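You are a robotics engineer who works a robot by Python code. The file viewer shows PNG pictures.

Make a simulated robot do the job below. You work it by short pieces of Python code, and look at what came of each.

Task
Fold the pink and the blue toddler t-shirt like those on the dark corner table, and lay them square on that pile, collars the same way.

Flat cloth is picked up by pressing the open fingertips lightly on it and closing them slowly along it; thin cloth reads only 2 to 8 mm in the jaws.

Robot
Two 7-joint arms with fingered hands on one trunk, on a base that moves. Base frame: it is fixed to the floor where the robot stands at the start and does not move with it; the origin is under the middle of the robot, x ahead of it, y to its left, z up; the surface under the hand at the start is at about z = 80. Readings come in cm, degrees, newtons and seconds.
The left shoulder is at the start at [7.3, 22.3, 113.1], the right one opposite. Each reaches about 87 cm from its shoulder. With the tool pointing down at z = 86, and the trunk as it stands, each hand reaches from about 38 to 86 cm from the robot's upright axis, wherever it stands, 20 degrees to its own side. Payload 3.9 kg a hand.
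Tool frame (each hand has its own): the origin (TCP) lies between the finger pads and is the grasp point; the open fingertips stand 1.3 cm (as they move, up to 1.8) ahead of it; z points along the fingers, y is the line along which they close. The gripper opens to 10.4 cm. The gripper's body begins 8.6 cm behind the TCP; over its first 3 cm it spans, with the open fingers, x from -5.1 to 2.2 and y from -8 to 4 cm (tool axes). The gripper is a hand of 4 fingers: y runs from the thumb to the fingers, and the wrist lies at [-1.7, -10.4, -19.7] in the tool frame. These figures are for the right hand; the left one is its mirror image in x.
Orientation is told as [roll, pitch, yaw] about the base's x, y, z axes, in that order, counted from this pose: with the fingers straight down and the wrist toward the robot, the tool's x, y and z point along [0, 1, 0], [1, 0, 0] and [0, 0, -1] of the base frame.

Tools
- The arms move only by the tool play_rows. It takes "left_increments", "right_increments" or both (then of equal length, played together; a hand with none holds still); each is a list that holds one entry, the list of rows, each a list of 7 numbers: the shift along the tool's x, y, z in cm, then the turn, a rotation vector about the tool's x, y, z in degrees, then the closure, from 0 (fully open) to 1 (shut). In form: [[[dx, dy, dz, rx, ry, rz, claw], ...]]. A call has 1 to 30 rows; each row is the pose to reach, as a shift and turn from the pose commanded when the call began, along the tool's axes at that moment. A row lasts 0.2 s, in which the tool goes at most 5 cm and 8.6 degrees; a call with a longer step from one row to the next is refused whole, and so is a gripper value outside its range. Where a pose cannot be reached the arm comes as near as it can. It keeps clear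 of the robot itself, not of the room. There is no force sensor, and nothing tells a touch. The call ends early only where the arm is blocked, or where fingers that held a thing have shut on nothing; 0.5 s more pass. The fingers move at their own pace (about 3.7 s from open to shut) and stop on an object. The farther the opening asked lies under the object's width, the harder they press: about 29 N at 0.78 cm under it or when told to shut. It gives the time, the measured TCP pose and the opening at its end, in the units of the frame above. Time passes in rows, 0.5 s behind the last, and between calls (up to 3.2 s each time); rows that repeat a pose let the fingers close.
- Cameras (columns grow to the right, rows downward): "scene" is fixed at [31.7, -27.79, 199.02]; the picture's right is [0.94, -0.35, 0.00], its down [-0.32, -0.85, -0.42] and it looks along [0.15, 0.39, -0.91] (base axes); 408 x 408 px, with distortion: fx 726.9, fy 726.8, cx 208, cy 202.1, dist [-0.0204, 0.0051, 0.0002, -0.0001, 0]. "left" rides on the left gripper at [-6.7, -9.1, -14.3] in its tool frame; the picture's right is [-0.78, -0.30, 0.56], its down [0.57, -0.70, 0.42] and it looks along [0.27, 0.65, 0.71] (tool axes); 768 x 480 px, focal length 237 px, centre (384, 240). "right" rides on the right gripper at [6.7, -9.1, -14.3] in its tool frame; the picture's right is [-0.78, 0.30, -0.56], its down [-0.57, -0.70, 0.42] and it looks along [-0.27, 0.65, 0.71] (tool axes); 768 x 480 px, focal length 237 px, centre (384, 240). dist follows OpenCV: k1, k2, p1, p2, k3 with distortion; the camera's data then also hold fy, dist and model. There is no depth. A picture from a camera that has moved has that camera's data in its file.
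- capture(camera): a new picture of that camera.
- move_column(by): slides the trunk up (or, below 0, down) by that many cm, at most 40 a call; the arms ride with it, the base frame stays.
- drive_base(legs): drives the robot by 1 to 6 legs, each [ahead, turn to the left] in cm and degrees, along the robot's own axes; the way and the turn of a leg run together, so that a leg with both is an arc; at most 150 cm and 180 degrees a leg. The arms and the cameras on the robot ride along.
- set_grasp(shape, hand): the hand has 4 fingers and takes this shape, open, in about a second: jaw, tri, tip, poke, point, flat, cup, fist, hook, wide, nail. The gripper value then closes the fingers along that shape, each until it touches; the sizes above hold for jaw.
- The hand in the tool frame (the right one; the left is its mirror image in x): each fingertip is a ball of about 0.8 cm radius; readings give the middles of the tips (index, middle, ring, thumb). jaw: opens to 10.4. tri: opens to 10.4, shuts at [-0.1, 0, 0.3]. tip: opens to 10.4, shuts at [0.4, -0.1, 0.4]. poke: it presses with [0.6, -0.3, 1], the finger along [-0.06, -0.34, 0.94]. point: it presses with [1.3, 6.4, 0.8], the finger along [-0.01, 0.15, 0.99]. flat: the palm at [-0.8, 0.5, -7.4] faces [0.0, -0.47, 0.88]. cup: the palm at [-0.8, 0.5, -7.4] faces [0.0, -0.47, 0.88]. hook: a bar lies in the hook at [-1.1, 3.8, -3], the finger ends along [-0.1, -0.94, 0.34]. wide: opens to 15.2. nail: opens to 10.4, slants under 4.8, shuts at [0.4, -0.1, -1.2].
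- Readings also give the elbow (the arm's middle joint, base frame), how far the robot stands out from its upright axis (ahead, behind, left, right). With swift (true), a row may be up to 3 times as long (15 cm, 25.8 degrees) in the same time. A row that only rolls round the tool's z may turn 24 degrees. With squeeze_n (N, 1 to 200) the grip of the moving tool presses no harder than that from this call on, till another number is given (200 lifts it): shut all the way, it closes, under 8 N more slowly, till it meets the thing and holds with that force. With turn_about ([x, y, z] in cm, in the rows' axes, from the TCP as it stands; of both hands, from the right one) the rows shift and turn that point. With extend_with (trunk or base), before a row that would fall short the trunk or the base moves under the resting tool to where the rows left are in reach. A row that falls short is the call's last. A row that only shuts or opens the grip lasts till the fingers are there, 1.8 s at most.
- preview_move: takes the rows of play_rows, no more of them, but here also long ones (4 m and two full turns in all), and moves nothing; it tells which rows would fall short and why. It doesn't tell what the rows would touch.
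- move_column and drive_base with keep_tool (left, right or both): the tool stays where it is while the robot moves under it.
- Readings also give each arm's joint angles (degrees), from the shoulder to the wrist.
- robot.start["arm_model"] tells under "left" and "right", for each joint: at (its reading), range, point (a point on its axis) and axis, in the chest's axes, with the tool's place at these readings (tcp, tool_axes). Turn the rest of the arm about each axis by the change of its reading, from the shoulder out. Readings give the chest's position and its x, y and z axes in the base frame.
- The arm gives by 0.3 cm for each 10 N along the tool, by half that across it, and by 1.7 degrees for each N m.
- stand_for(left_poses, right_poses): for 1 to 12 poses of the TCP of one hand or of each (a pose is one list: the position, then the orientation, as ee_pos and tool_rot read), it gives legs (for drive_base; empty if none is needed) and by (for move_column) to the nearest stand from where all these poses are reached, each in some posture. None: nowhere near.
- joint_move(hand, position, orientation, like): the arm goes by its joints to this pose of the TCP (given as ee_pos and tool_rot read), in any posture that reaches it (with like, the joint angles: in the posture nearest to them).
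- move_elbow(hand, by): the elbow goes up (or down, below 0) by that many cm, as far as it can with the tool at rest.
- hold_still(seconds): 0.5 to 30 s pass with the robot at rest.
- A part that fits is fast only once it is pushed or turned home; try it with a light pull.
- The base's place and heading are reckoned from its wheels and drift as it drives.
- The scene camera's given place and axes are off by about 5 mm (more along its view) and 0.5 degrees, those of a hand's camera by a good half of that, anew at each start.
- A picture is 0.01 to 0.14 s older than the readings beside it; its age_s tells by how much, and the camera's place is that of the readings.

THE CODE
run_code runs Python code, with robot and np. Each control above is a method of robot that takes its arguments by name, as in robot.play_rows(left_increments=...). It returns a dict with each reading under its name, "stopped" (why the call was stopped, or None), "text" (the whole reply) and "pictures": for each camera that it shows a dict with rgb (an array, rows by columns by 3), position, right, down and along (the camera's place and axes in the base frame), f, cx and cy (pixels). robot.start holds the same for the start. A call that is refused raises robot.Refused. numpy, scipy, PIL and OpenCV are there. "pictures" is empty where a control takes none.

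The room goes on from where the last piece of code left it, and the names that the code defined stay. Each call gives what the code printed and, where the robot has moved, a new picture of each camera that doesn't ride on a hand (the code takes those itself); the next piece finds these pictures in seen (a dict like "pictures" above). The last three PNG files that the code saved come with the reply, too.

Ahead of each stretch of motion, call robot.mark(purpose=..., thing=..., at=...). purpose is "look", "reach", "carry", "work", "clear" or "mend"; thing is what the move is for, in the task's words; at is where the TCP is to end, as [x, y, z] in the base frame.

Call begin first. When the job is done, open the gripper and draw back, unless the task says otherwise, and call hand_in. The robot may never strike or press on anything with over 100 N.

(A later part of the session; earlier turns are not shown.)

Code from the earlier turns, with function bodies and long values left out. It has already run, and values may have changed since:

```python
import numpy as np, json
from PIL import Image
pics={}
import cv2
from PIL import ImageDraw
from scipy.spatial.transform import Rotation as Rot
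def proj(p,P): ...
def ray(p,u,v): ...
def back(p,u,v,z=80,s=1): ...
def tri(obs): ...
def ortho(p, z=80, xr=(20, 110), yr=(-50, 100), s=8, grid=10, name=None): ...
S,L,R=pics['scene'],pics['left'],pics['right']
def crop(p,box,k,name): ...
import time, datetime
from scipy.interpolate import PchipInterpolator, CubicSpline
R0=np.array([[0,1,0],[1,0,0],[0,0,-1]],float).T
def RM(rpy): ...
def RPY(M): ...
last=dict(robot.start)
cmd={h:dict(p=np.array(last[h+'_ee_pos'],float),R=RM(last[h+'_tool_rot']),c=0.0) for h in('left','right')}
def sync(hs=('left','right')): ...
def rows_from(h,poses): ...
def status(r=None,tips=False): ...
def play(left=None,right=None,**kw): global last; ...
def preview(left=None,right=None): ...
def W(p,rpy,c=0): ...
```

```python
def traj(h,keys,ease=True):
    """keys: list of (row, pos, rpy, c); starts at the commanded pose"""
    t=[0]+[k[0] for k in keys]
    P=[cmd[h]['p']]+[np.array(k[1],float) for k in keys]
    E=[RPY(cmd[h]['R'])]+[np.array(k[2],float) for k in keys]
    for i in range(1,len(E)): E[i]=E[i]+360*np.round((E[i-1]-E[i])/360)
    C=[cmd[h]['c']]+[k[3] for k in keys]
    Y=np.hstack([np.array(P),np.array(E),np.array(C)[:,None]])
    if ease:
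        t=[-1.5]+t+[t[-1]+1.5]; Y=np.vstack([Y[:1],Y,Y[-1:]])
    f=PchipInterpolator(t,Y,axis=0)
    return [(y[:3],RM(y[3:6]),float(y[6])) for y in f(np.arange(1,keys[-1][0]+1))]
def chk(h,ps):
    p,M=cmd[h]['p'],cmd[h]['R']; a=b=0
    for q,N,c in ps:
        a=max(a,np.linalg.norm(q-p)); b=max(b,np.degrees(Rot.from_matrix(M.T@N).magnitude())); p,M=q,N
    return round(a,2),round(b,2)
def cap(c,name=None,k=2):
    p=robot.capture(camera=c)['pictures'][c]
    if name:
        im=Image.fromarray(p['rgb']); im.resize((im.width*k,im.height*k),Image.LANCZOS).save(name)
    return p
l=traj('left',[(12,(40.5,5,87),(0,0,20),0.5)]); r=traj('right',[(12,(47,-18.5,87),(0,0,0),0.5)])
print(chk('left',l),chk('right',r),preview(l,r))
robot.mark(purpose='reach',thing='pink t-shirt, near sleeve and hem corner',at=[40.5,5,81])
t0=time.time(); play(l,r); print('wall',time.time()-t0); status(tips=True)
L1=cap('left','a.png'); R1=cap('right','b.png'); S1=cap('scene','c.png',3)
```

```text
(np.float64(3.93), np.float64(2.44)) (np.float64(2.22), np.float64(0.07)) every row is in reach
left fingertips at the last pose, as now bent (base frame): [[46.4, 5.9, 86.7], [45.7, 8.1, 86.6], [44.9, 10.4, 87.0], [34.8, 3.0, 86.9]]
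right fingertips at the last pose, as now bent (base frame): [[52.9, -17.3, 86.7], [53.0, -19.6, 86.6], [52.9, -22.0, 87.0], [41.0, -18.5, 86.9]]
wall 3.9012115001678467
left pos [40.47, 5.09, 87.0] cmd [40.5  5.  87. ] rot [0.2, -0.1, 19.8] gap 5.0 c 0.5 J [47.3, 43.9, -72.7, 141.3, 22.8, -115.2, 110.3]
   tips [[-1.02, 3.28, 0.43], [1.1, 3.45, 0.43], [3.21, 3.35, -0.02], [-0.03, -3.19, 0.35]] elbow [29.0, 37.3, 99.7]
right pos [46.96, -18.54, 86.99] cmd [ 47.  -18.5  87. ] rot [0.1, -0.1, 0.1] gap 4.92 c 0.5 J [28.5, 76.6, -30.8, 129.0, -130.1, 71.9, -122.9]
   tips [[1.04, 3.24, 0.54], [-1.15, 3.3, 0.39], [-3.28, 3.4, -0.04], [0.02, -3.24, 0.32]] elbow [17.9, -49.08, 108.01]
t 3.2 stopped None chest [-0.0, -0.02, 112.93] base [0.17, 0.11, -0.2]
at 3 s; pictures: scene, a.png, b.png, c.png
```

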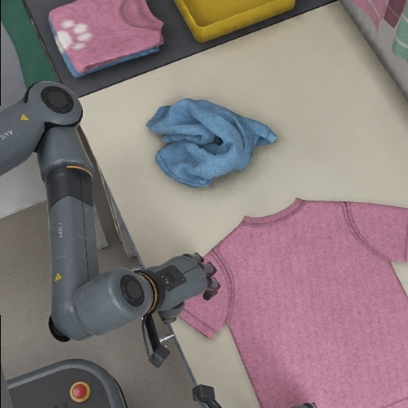

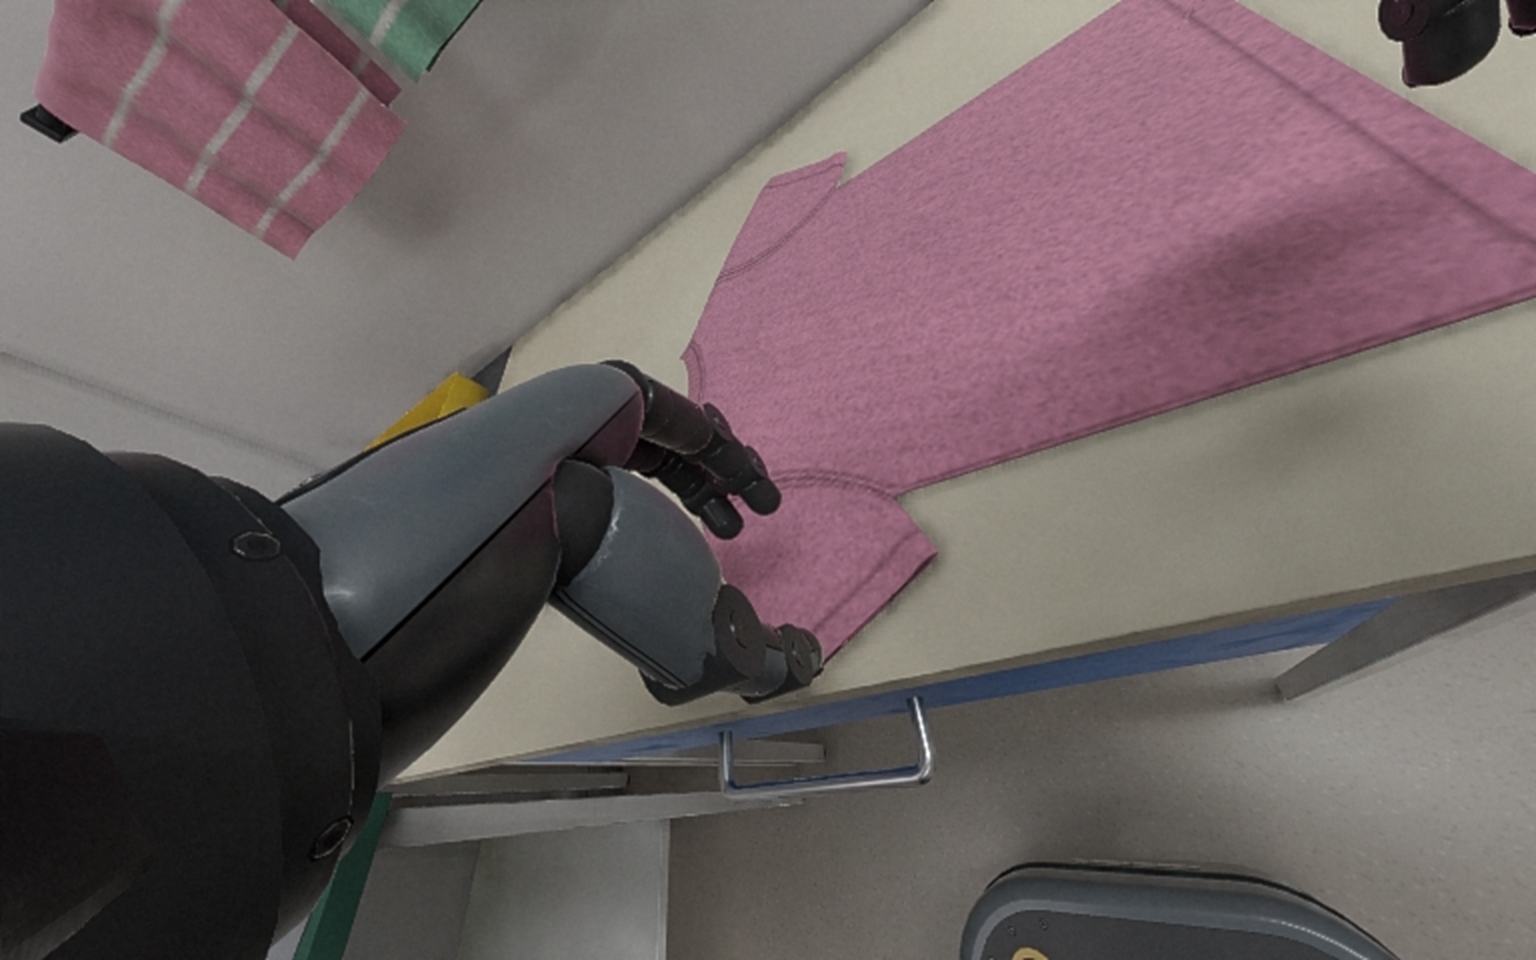

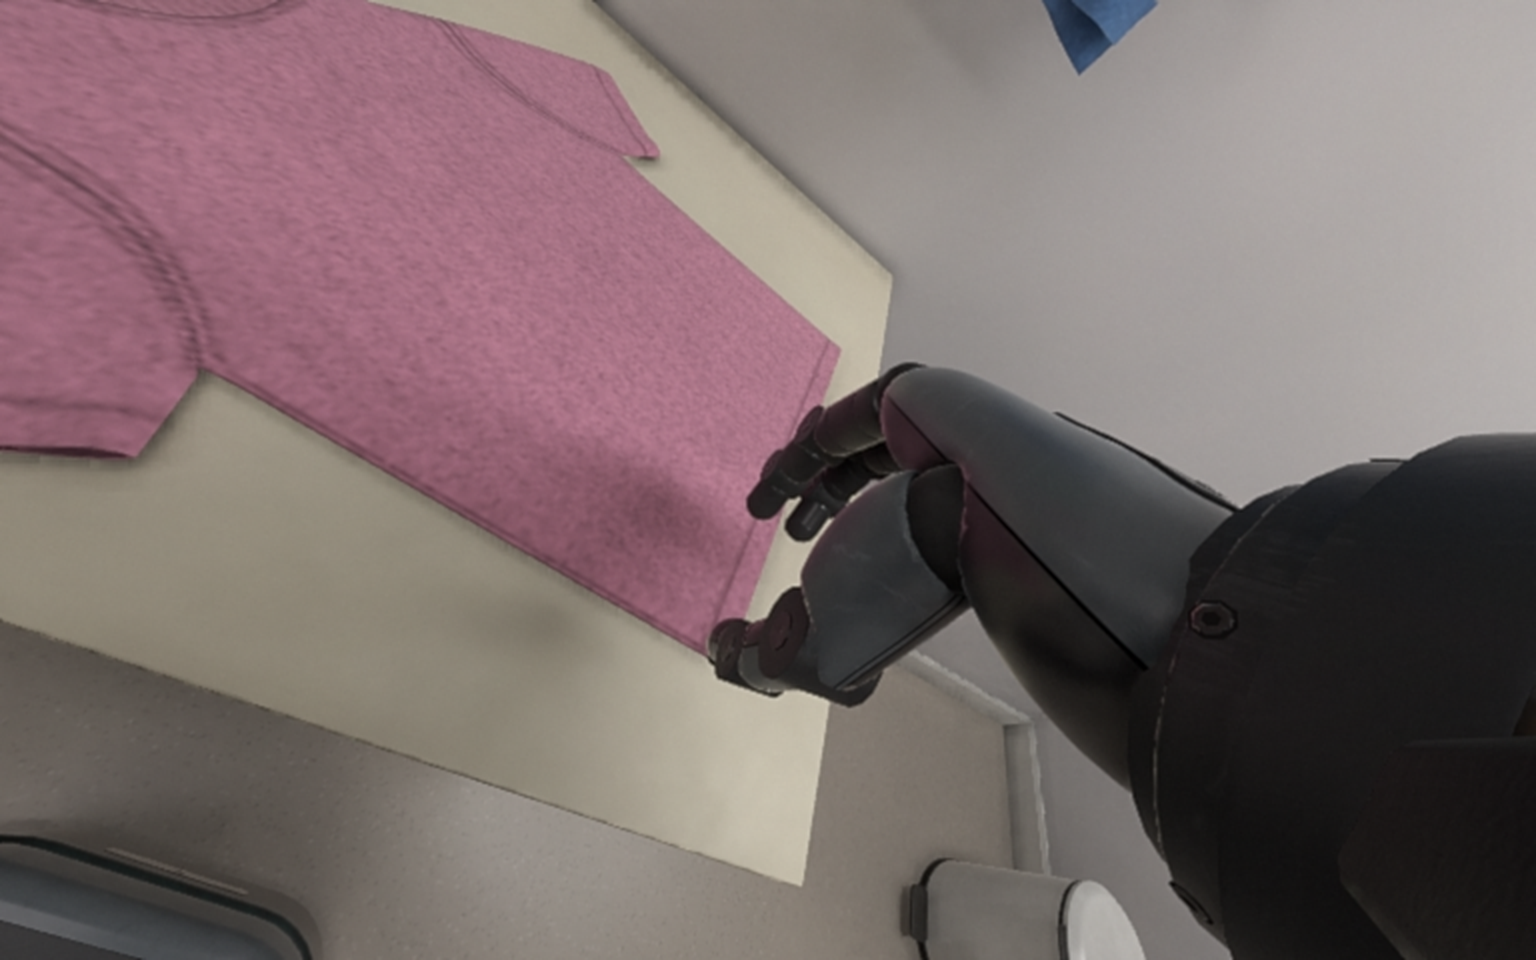

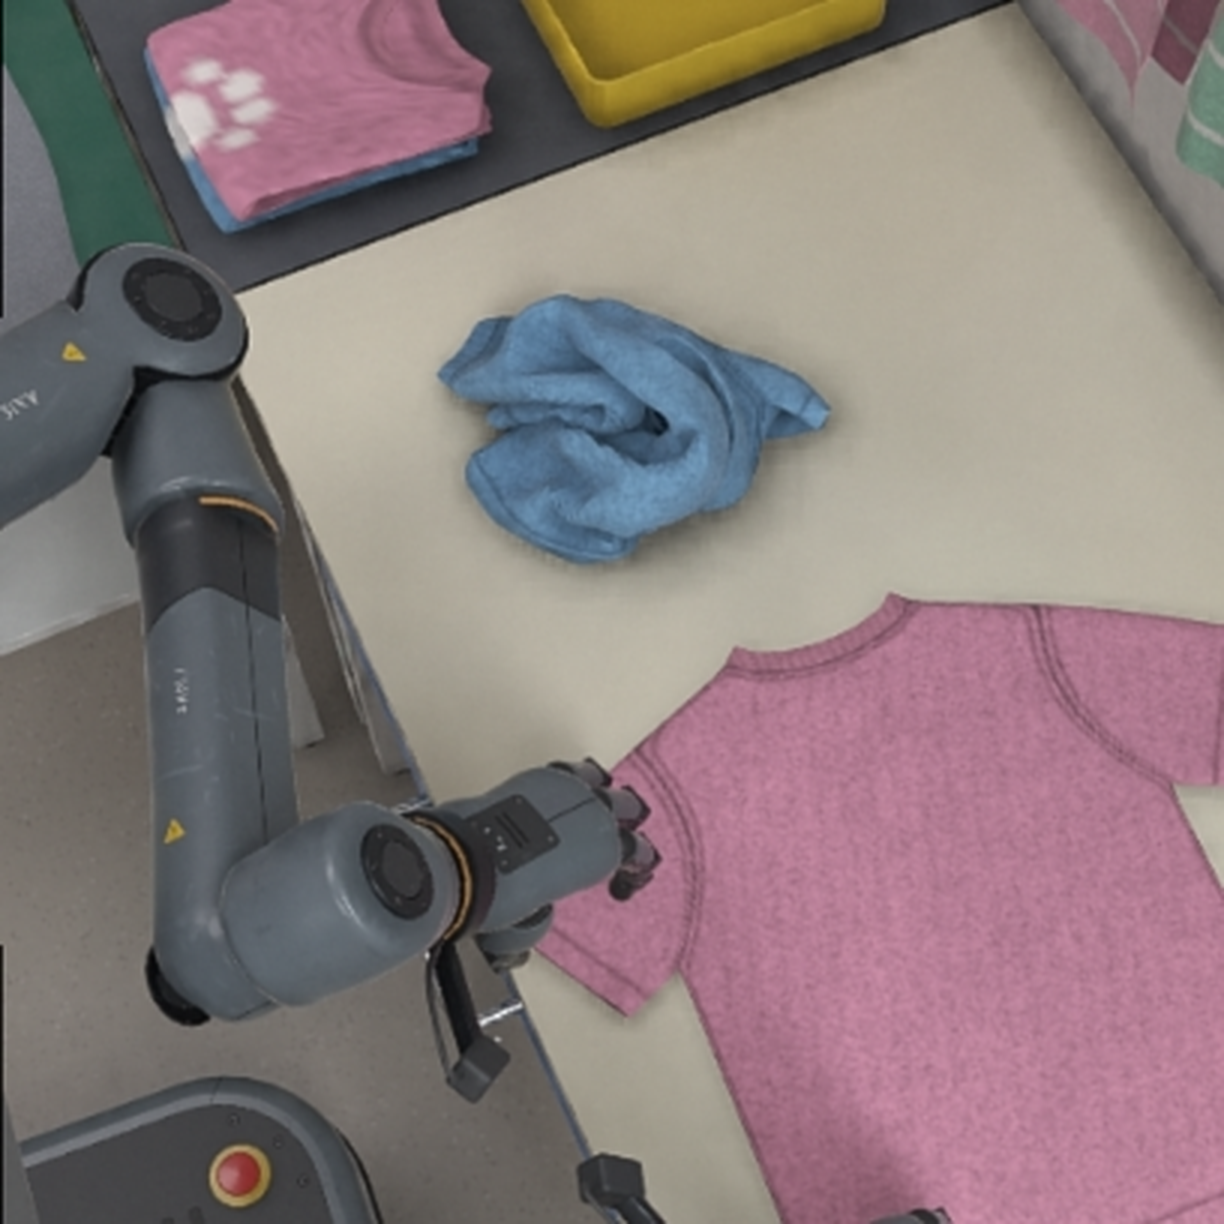

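```python
for nm,obs in {
 'nearsleeve_bot R':[(R,285/2,737/2),(R1,135/2,457/2)],
 'nearsleeve_bot all':[(R,285/2,737/2),(R1,135/2,457/2),(L1,938/2,552/2),(S,630/3,1017/3)],
 'armpit':[(R,315/2,657/2),(R1,203/2,368/2),(L1,897/2,497/2),(S1,682/3,970/3)],
 'armpit R':[(R,315/2,657/2),(R1,203/2,368/2)],
 'table corner':[(R,710/2,960/2),(R1,802/2,885/2)],
 'farhem':[(R,780/2,497/2),(R1,841/2,348/2)],
 'farsleeve_bot':[(R,631/2,353/2),(R1,659/2,154/2),(L1,846/2,152/2),(L,1059/2,195/2)],
 'collarFar':[(L,971/2,405/2),(L1,681/2,357/2)],
 }.items():
    print(nm,tri(obs))
ims=[ortho(p,z=79.5,xr=(30,90),yr=(-30,25),s=12,grid=5) for p in (R,R1,L1,S1)]
w,h=ims[0].size; M=Image.new('RGB',(2*w,2*h))
for i,im in enumerate(ims): M.paste(im,((i%2)*w,(i//2)*h))
M.save('a.png')
ortho(S1,z=81.5,xr=(30,65),yr=(48,83),s=25,grid=5,name='b.png')
```

```text
nearsleeve_bot R (array([42.09270512, -0.29042249, 80.31066212]), [np.float64(0.04), np.float64(0.04)])
nearsleeve_bot all (array([ 4.22646169e+01, -6.66970579e-02,  8.03320458e+01]), [np.float64(0.28), np.float64(0.27), np.float64(0.47), np.float64(0.23)])
armpit (array([45.88045854,  1.59512931, 79.77083889]), [np.float64(0.25), np.float64(0.24), np.float64(0.36), np.float64(0.34)])
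armpit R (array([45.65764849,  1.44523794, 79.78490522]), [np.float64(0.03), np.float64(0.03)])
table corner (array([ 39.63165865, -30.39333819,  77.37640443]), [np.float64(0.15), np.float64(0.15)])
farhem (array([ 76.03811862, -21.50698691,  79.37711529]), [np.float64(0.01), np.float64(0.01)])
farsleeve_bot (array([80.20895853,  0.5221597 , 79.50784947]), [np.float64(0.62), np.float64(0.18), np.float64(0.61), np.float64(0.23)])
collarFar (array([66.04411743, 18.99149899, 79.90524396]), [np.float64(0.01), np.float64(0.01)])
at 3 s; pictures: a.png, b.png
```

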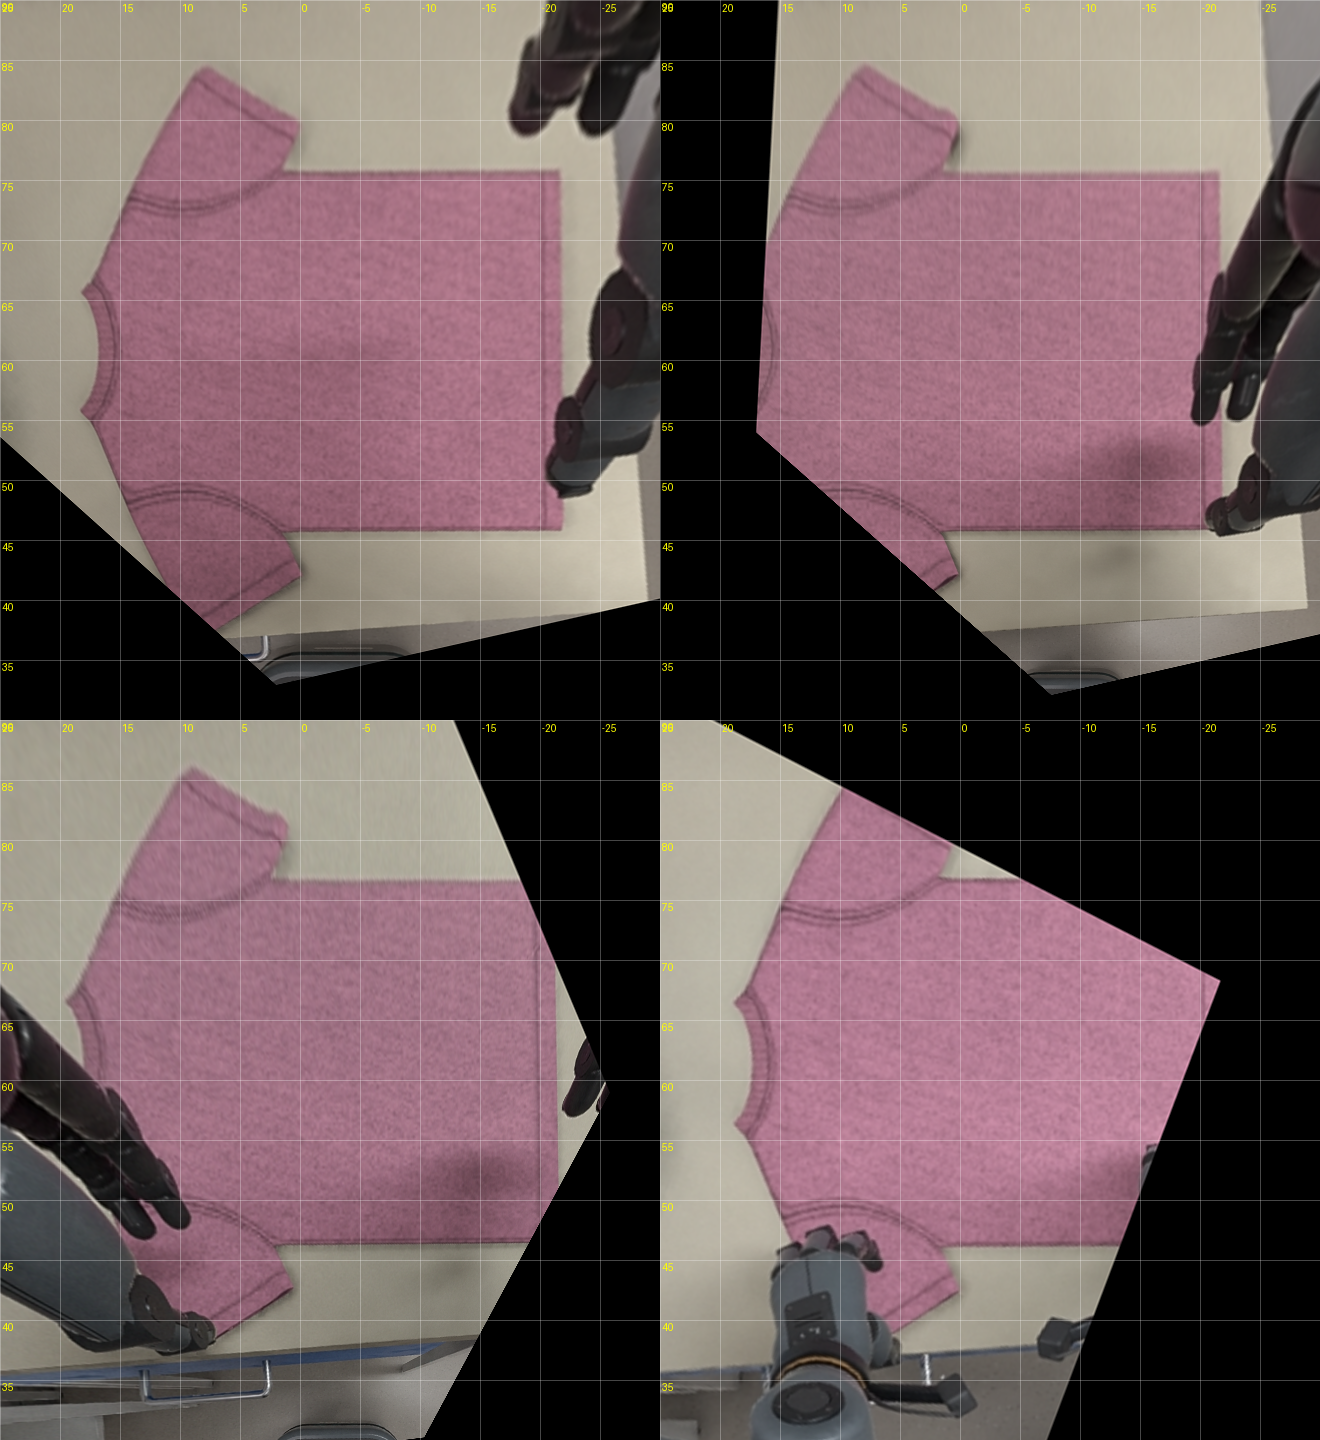

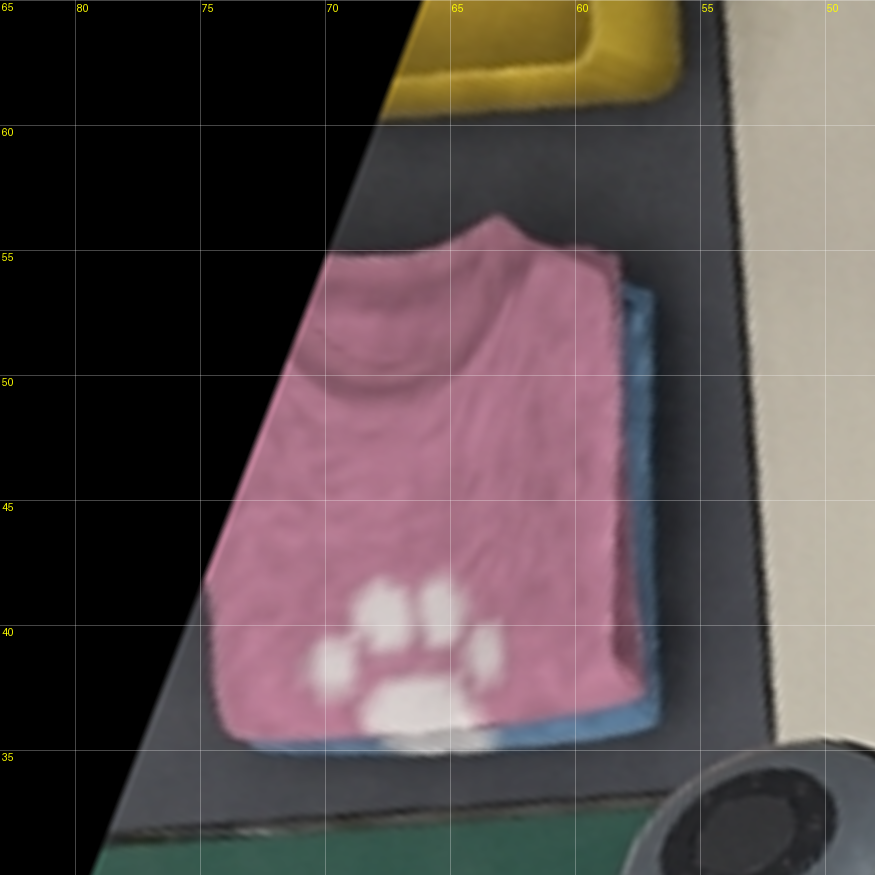

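```python
l=traj('left',[(5,(42.3,5.3,82.2),(0,0,20),0.64),(8,(42.3,5.3,81.0),(0,0,20),0.64)])
r=traj('right',[(5,(48.2,-18.3,82.2),(0,0,0),0.7),(8,(48.2,-18.3,81.0),(0,0,0),0.7)])
robot.mark(purpose='reach',thing='pink t-shirt, near sleeve and hem corner',at=[42.3,5.3,81])
play(l,r); status(tips=True)
def hands(name='a.png',box=(250,150,518,400),k=4):
    global Lc,Rc
    Lc=cap('left'); Rc=cap('right')
    a=Image.fromarray(Lc['rgb']).crop((box[0]+40,box[1],box[2]+40,box[3])); b=Image.fromarray(Rc['rgb']).crop((box[0]-40,box[1],box[2]-40,box[3]))
    k=3
    M=Image.new('RGB',(2*a.width*k,a.height*k)); M.paste(a.resize((a.width*k,a.height*k),Image.BICUBIC),(0,0)); M.paste(b.resize((a.width*k,a.height*k),Image.BICUBIC),(a.width*k,0)); M.save(name)
hands()
```

```text
left pos [42.31, 5.31, 81.09] cmd [42.3  5.3 81. ] rot [0.2, -0.2, 19.7] gap 3.84 c 0.64 J [44.9, 44.7, -78.7, 133.5, 16.3, -105.5, 110.4]
   tips [[-0.87, 2.56, 0.4], [1.16, 2.55, 0.32], [3.2, 2.7, -0.06], [-0.03, -2.86, 0.25]] elbow [27.89, 37.9, 98.9]
right pos [48.14, -18.3, 81.06] cmd [ 48.2 -18.3  81. ] rot [0.1, -0.1, 0.1] gap 3.0 c 0.7 J [26.4, 71.0, -37.3, 123.8, -139.4, 67.3, -122.5]
   tips [[0.95, 2.35, 0.37], [-1.05, 2.41, 0.46], [-3.14, 2.43, -0.02], [0.07, -2.52, 0.32]] elbow [18.29, -48.1, 105.01]
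t 5.3 stopped None chest [-0.03, -0.02, 113.02] base [0.17, 0.11, -0.2]
at 5 s; pictures: scene, a.png
```

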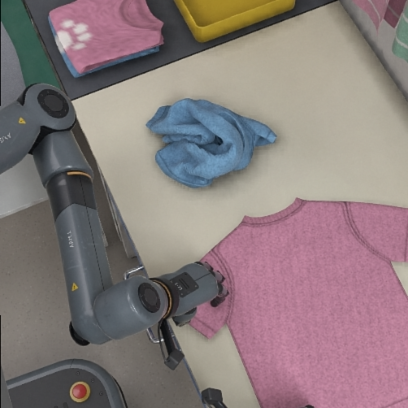

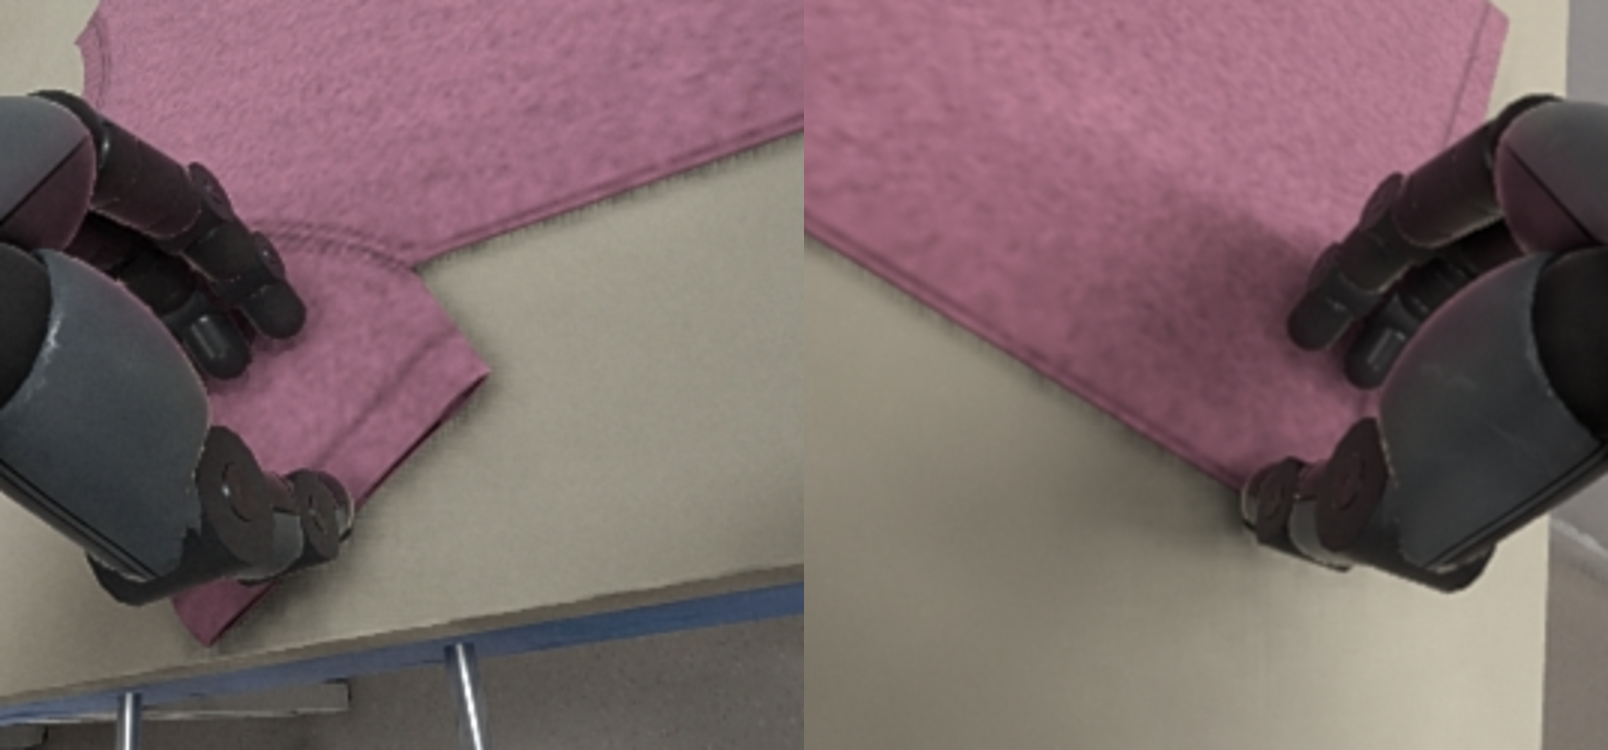

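```python
l=traj('left',[(2,(42.3,5.3,80.7),(0,0,20),0.64)])
r=traj('right',[(2,(48.2,-18.3,80.65),(0,0,0),0.7)])
play(l,r); status(tips=True)
hands()
```

```text
left pos [42.28, 5.31, 81.07] cmd [42.3  5.3 80.7] rot [0.1, -0.1, 19.7] gap 3.74 c 0.64 J [44.8, 44.7, -78.6, 133.4, 16.3, -105.2, 110.3]
   tips [[-0.87, 2.56, 0.4], [1.16, 2.55, 0.32], [3.2, 2.7, -0.06], [0.0, -2.75, 0.31]] elbow [27.89, 37.99, 98.9]
right pos [48.18, -18.31, 80.93] cmd [ 48.2  -18.3   80.65] rot [0.2, -0.2, 0.1] gap 3.25 c 0.7 J [26.4, 70.9, -37.5, 123.5, -139.6, 67.1, -122.6]
   tips [[0.95, 2.35, 0.37], [-1.1, 2.32, 0.35], [-3.14, 2.43, -0.02], [0.07, -2.52, 0.32]] elbow [18.29, -48.1, 104.9]
t 6.2 stopped None chest [-0.12, -0.01, 113.03] base [0.17, 0.11, -0.2]
at 6 s; pictures: scene, a.png
```

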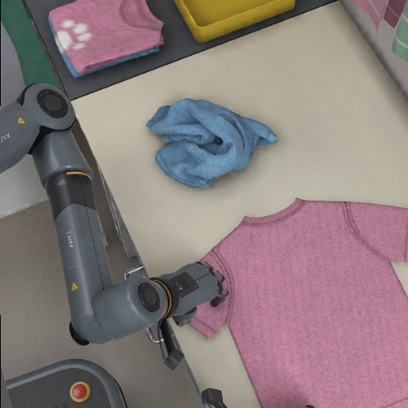

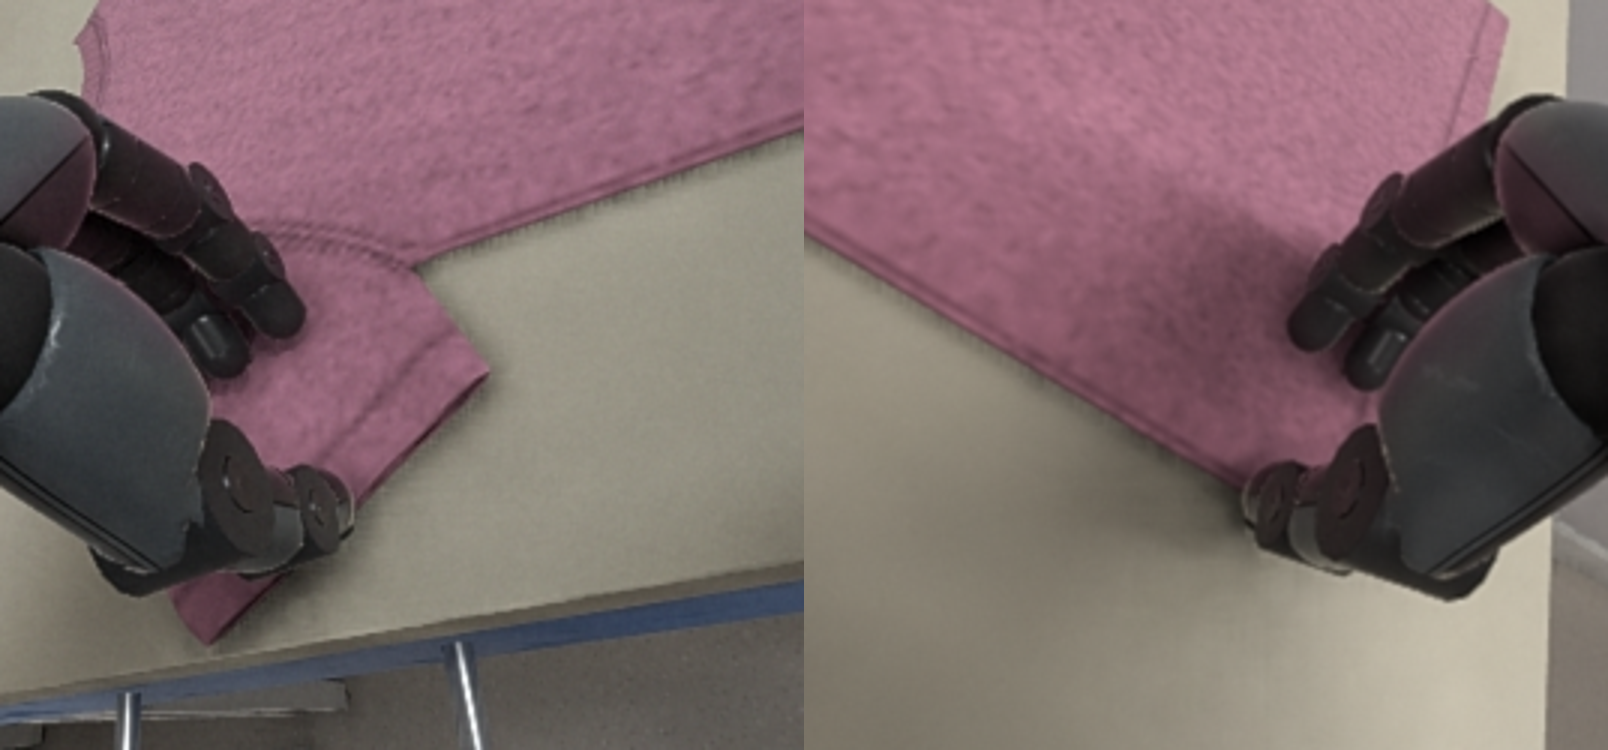

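```python
l=traj('left',[(9,(42.9,5.5,80.85),(0,0,20),1.0),(12,(42.9,5.5,80.85),(0,0,20),1.0),(16,(43.3,5.4,83.5),(0,0,18),1.0)])
r=traj('right',[(9,(48.7,-18.3,80.75),(0,0,0),1.0),(12,(48.7,-18.3,80.75),(0,0,0),1.0),(16,(49.2,-18.3,82.5),(0,0,0),1.0)])
robot.mark(purpose='work',thing='pink t-shirt, fold near side',at=[64,5,82])
play(l,r); status(tips=True)
hands()
```

```text
left pos [43.32, 5.4, 83.52] cmd [43.3  5.4 83.5] rot [0.2, -0.1, 18.0] gap 0.44 c 1.0 J [46.2, 45.7, -74.9, 135.1, 19.6, -105.9, 107.0]
   tips [[-0.79, 1.05, 0.52], [1.1, 1.01, 0.3], [2.95, 0.44, -0.02], [-0.15, -0.22, 0.06]] elbow [28.3, 38.21, 99.81]
right pos [49.18, -18.33, 82.52] cmd [ 49.2 -18.3  82.5] rot [0.1, -0.1, 0.1] gap 0.29 c 1.0 J [28.6, 71.0, -36.6, 122.7, -136.9, 68.4, -123.9]
   tips [[0.9, 0.85, 0.39], [-1.04, 1.04, 0.31], [-3.03, 0.38, -0.02], [0.0, -0.33, -0.04]] elbow [18.91, -48.0, 105.4]
t 10.7 stopped None chest [0.02, -0.01, 113.01] base [0.17, 0.11, -0.2]
at 11 s; pictures: scene, a.png
```

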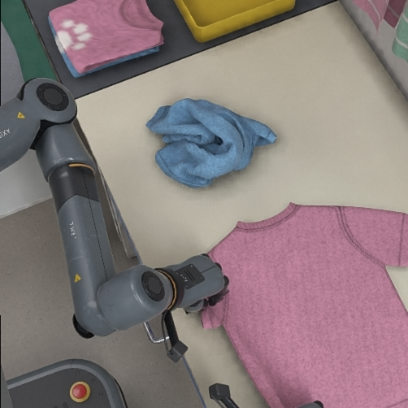

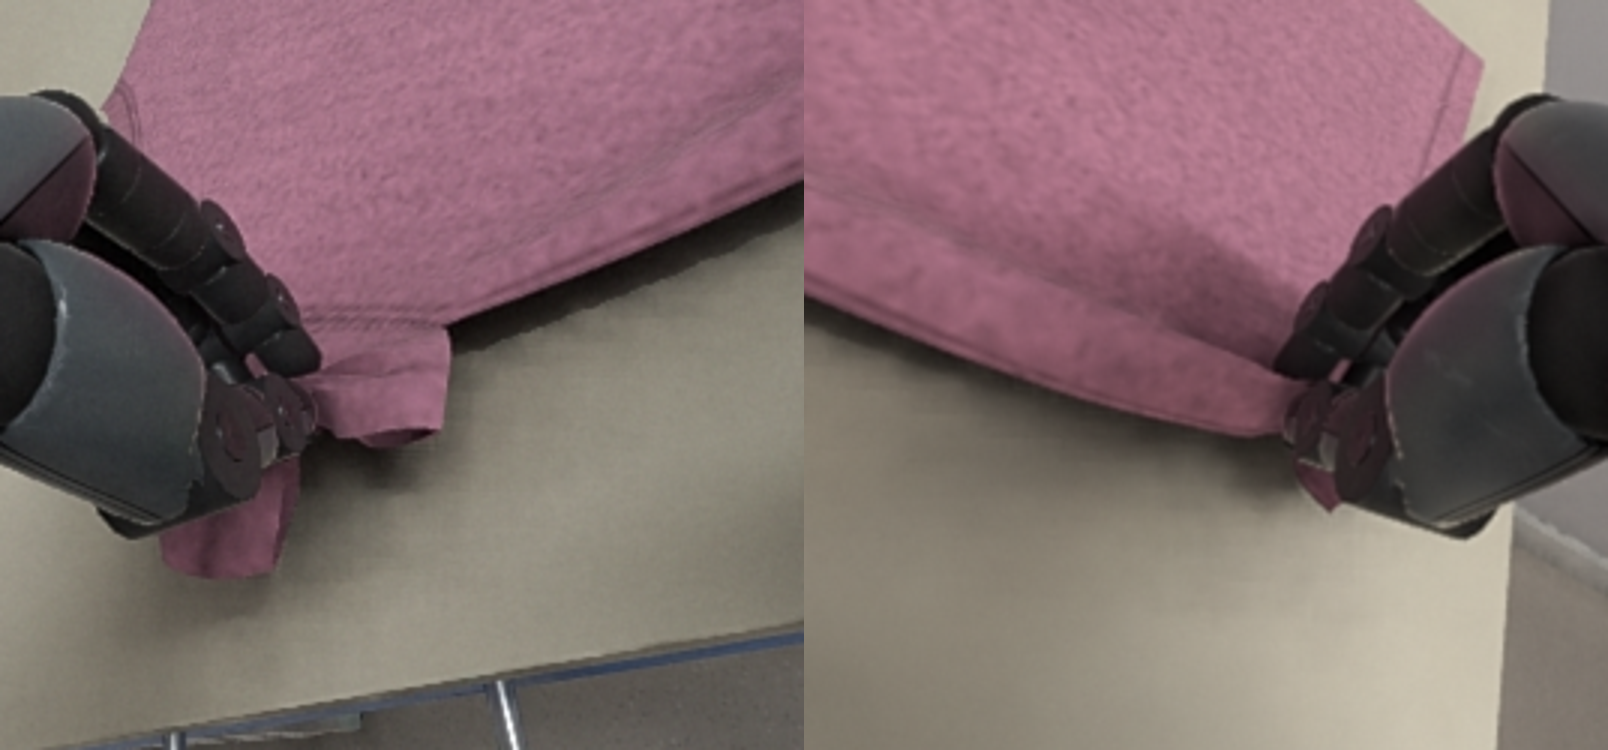

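```python
def quad(ps,z=80,xr=(30,90),yr=(-30,25),s=12,name='a.png',grid=5):
    ims=[ortho(p,z=z,xr=xr,yr=yr,s=s,grid=grid) for p in ps]
    w,h=ims[0].size; n=len(ims); cols=2 if n>1 else 1; rows=(n+cols-1)//cols
    M=Image.new('RGB',(cols*w,rows*h))
    for i,im in enumerate(ims): M.paste(im,((i%cols)*w,(i//cols)*h))
    M.save(name)
Sc=cap('scene')
quad([Lc,Rc,Sc])
```

```text
at 11 s; pictures: a.png
```

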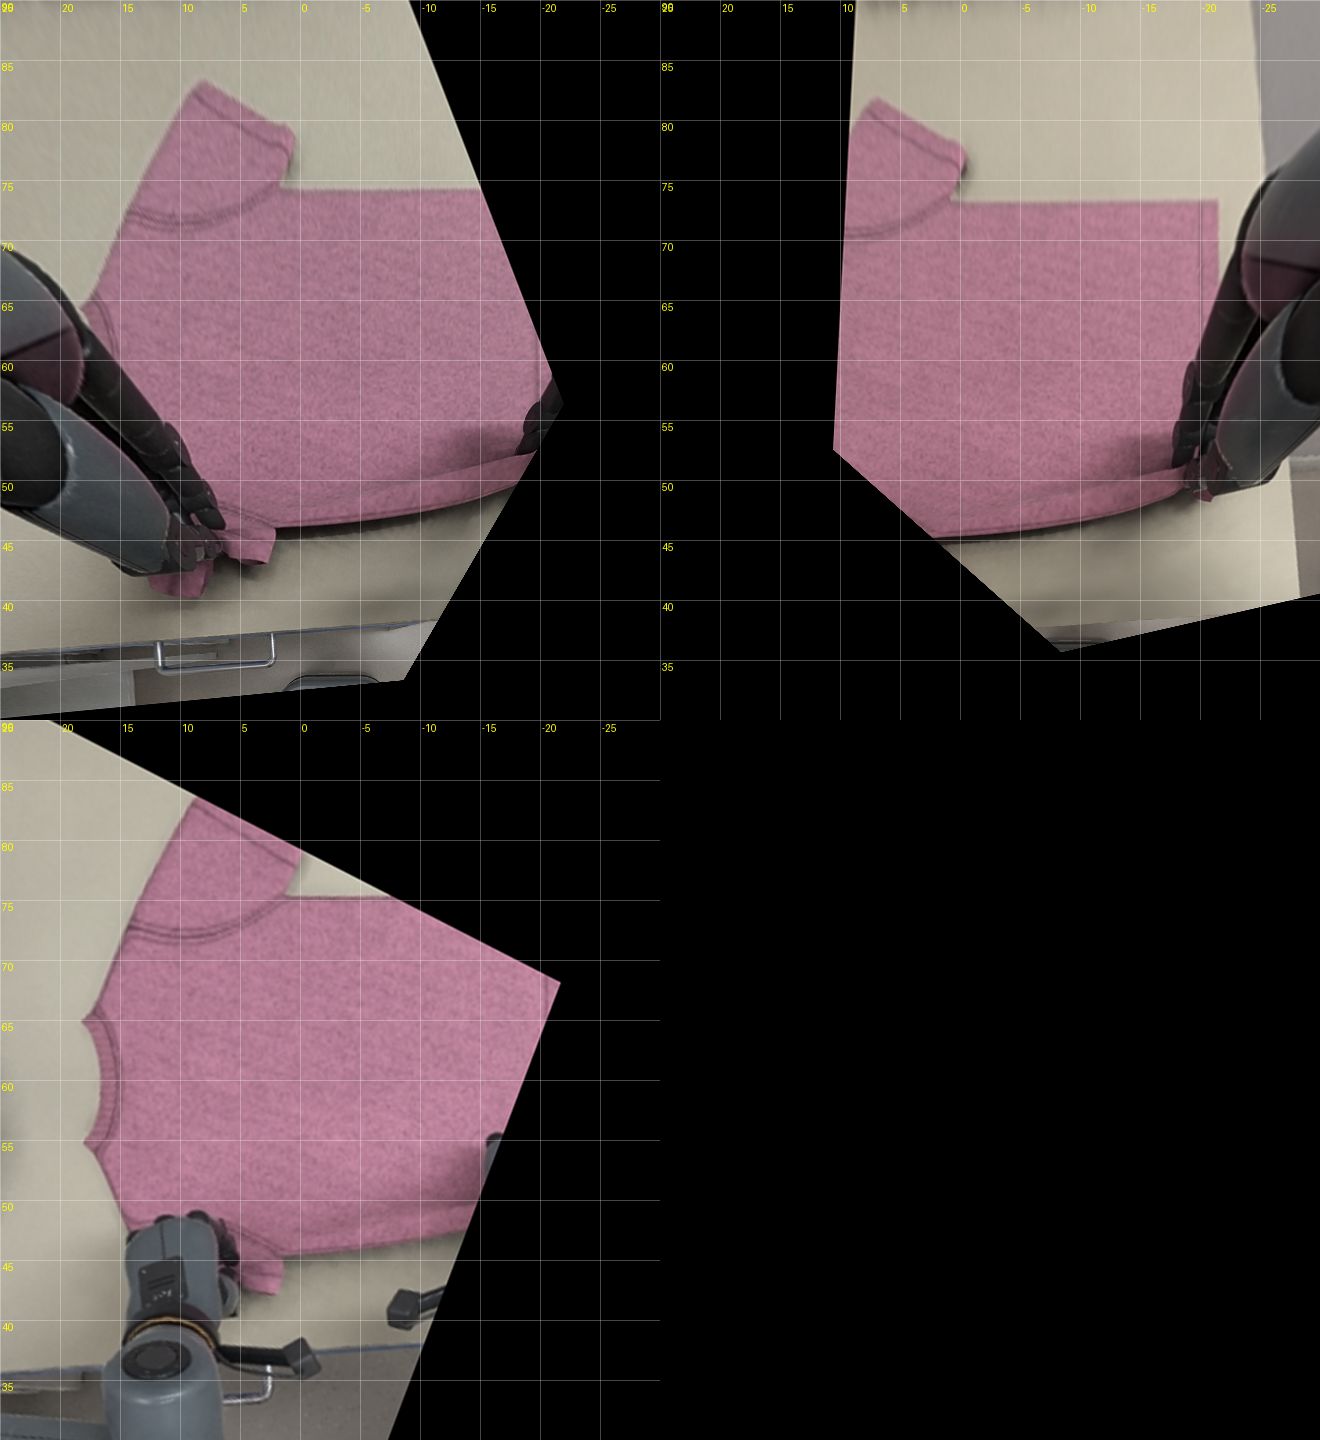

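```python
l=traj('left',[(4,(46,5.3,86.6),(0,8,11),1),(8,(51.5,5.2,88),(0,20,0),1),(12,(57,5.2,86),(0,33,-12),1),(16,(59,5.2,82.8),(0,40,-18),1)])
r=traj('right',[(4,(50,-18.4,83.2),(0,8,0),1),(8,(51.5,-18.5,83.6),(0,20,0),1),(12,(53,-18.5,83.2),(0,33,0),1),(16,(53.6,-18.5,82.4),(0,40,0),1)])
print(chk('left',l),chk('right',r)); tx=preview(l,r); print(tx)
if 'every row' in tx:
    play(l,r); status(tips=True)
    hands('b.png'); Sc=cap('scene','c.png',3); quad([Lc,Rc,Sc])
```

```text
(np.float64(1.65), np.float64(4.87)) (np.float64(0.44), np.float64(3.56))
every row is in reach
left fingertips at the last pose, as now bent (base frame): [[59.3, 4.3, 81.8], [59.8, 6.1, 82.0], [60.2, 8.0, 82.6], [58.7, 5.2, 83.0]]
right fingertips at the last pose, as now bent (base frame): [[54.0, -17.7, 81.5], [54.1, -19.6, 81.5], [53.9, -21.5, 82.2], [53.3, -18.6, 82.6]]
left pos [59.02, 5.23, 82.79] cmd [59.   5.2 82.8] rot [0.1, 40.0, -17.7] gap 0.11 c 1.0 J [67.1, 26.9, -60.9, 70.7, 71.9, -92.9, 34.9]
   tips [[-0.85, 1.1, 0.47], [1.08, 0.76, 0.33], [2.99, 0.3, 0.0], [-0.13, -0.3, 0.07]] elbow [36.11, 27.1, 105.48]
right pos [53.6, -18.52, 82.4] cmd [ 53.6 -18.5  82.4] rot [-0.3, 39.8, -0.2] gap 0.23 c 1.0 J [50.6, 49.1, -44.1, 75.7, -111.2, 94.9, -151.5]
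   tips [[0.9, 0.85, 0.39], [-1.11, 0.97, 0.43], [-3.03, 0.38, -0.02], [0.0, -0.33, -0.04]] elbow [29.79, -39.3, 103.89]
t 14.4 stopped None chest [0.03, -0.01, 113.09] base [0.17, 0.11, -0.2]
at 14 s; pictures: scene, b.png, c.png, a.png
```

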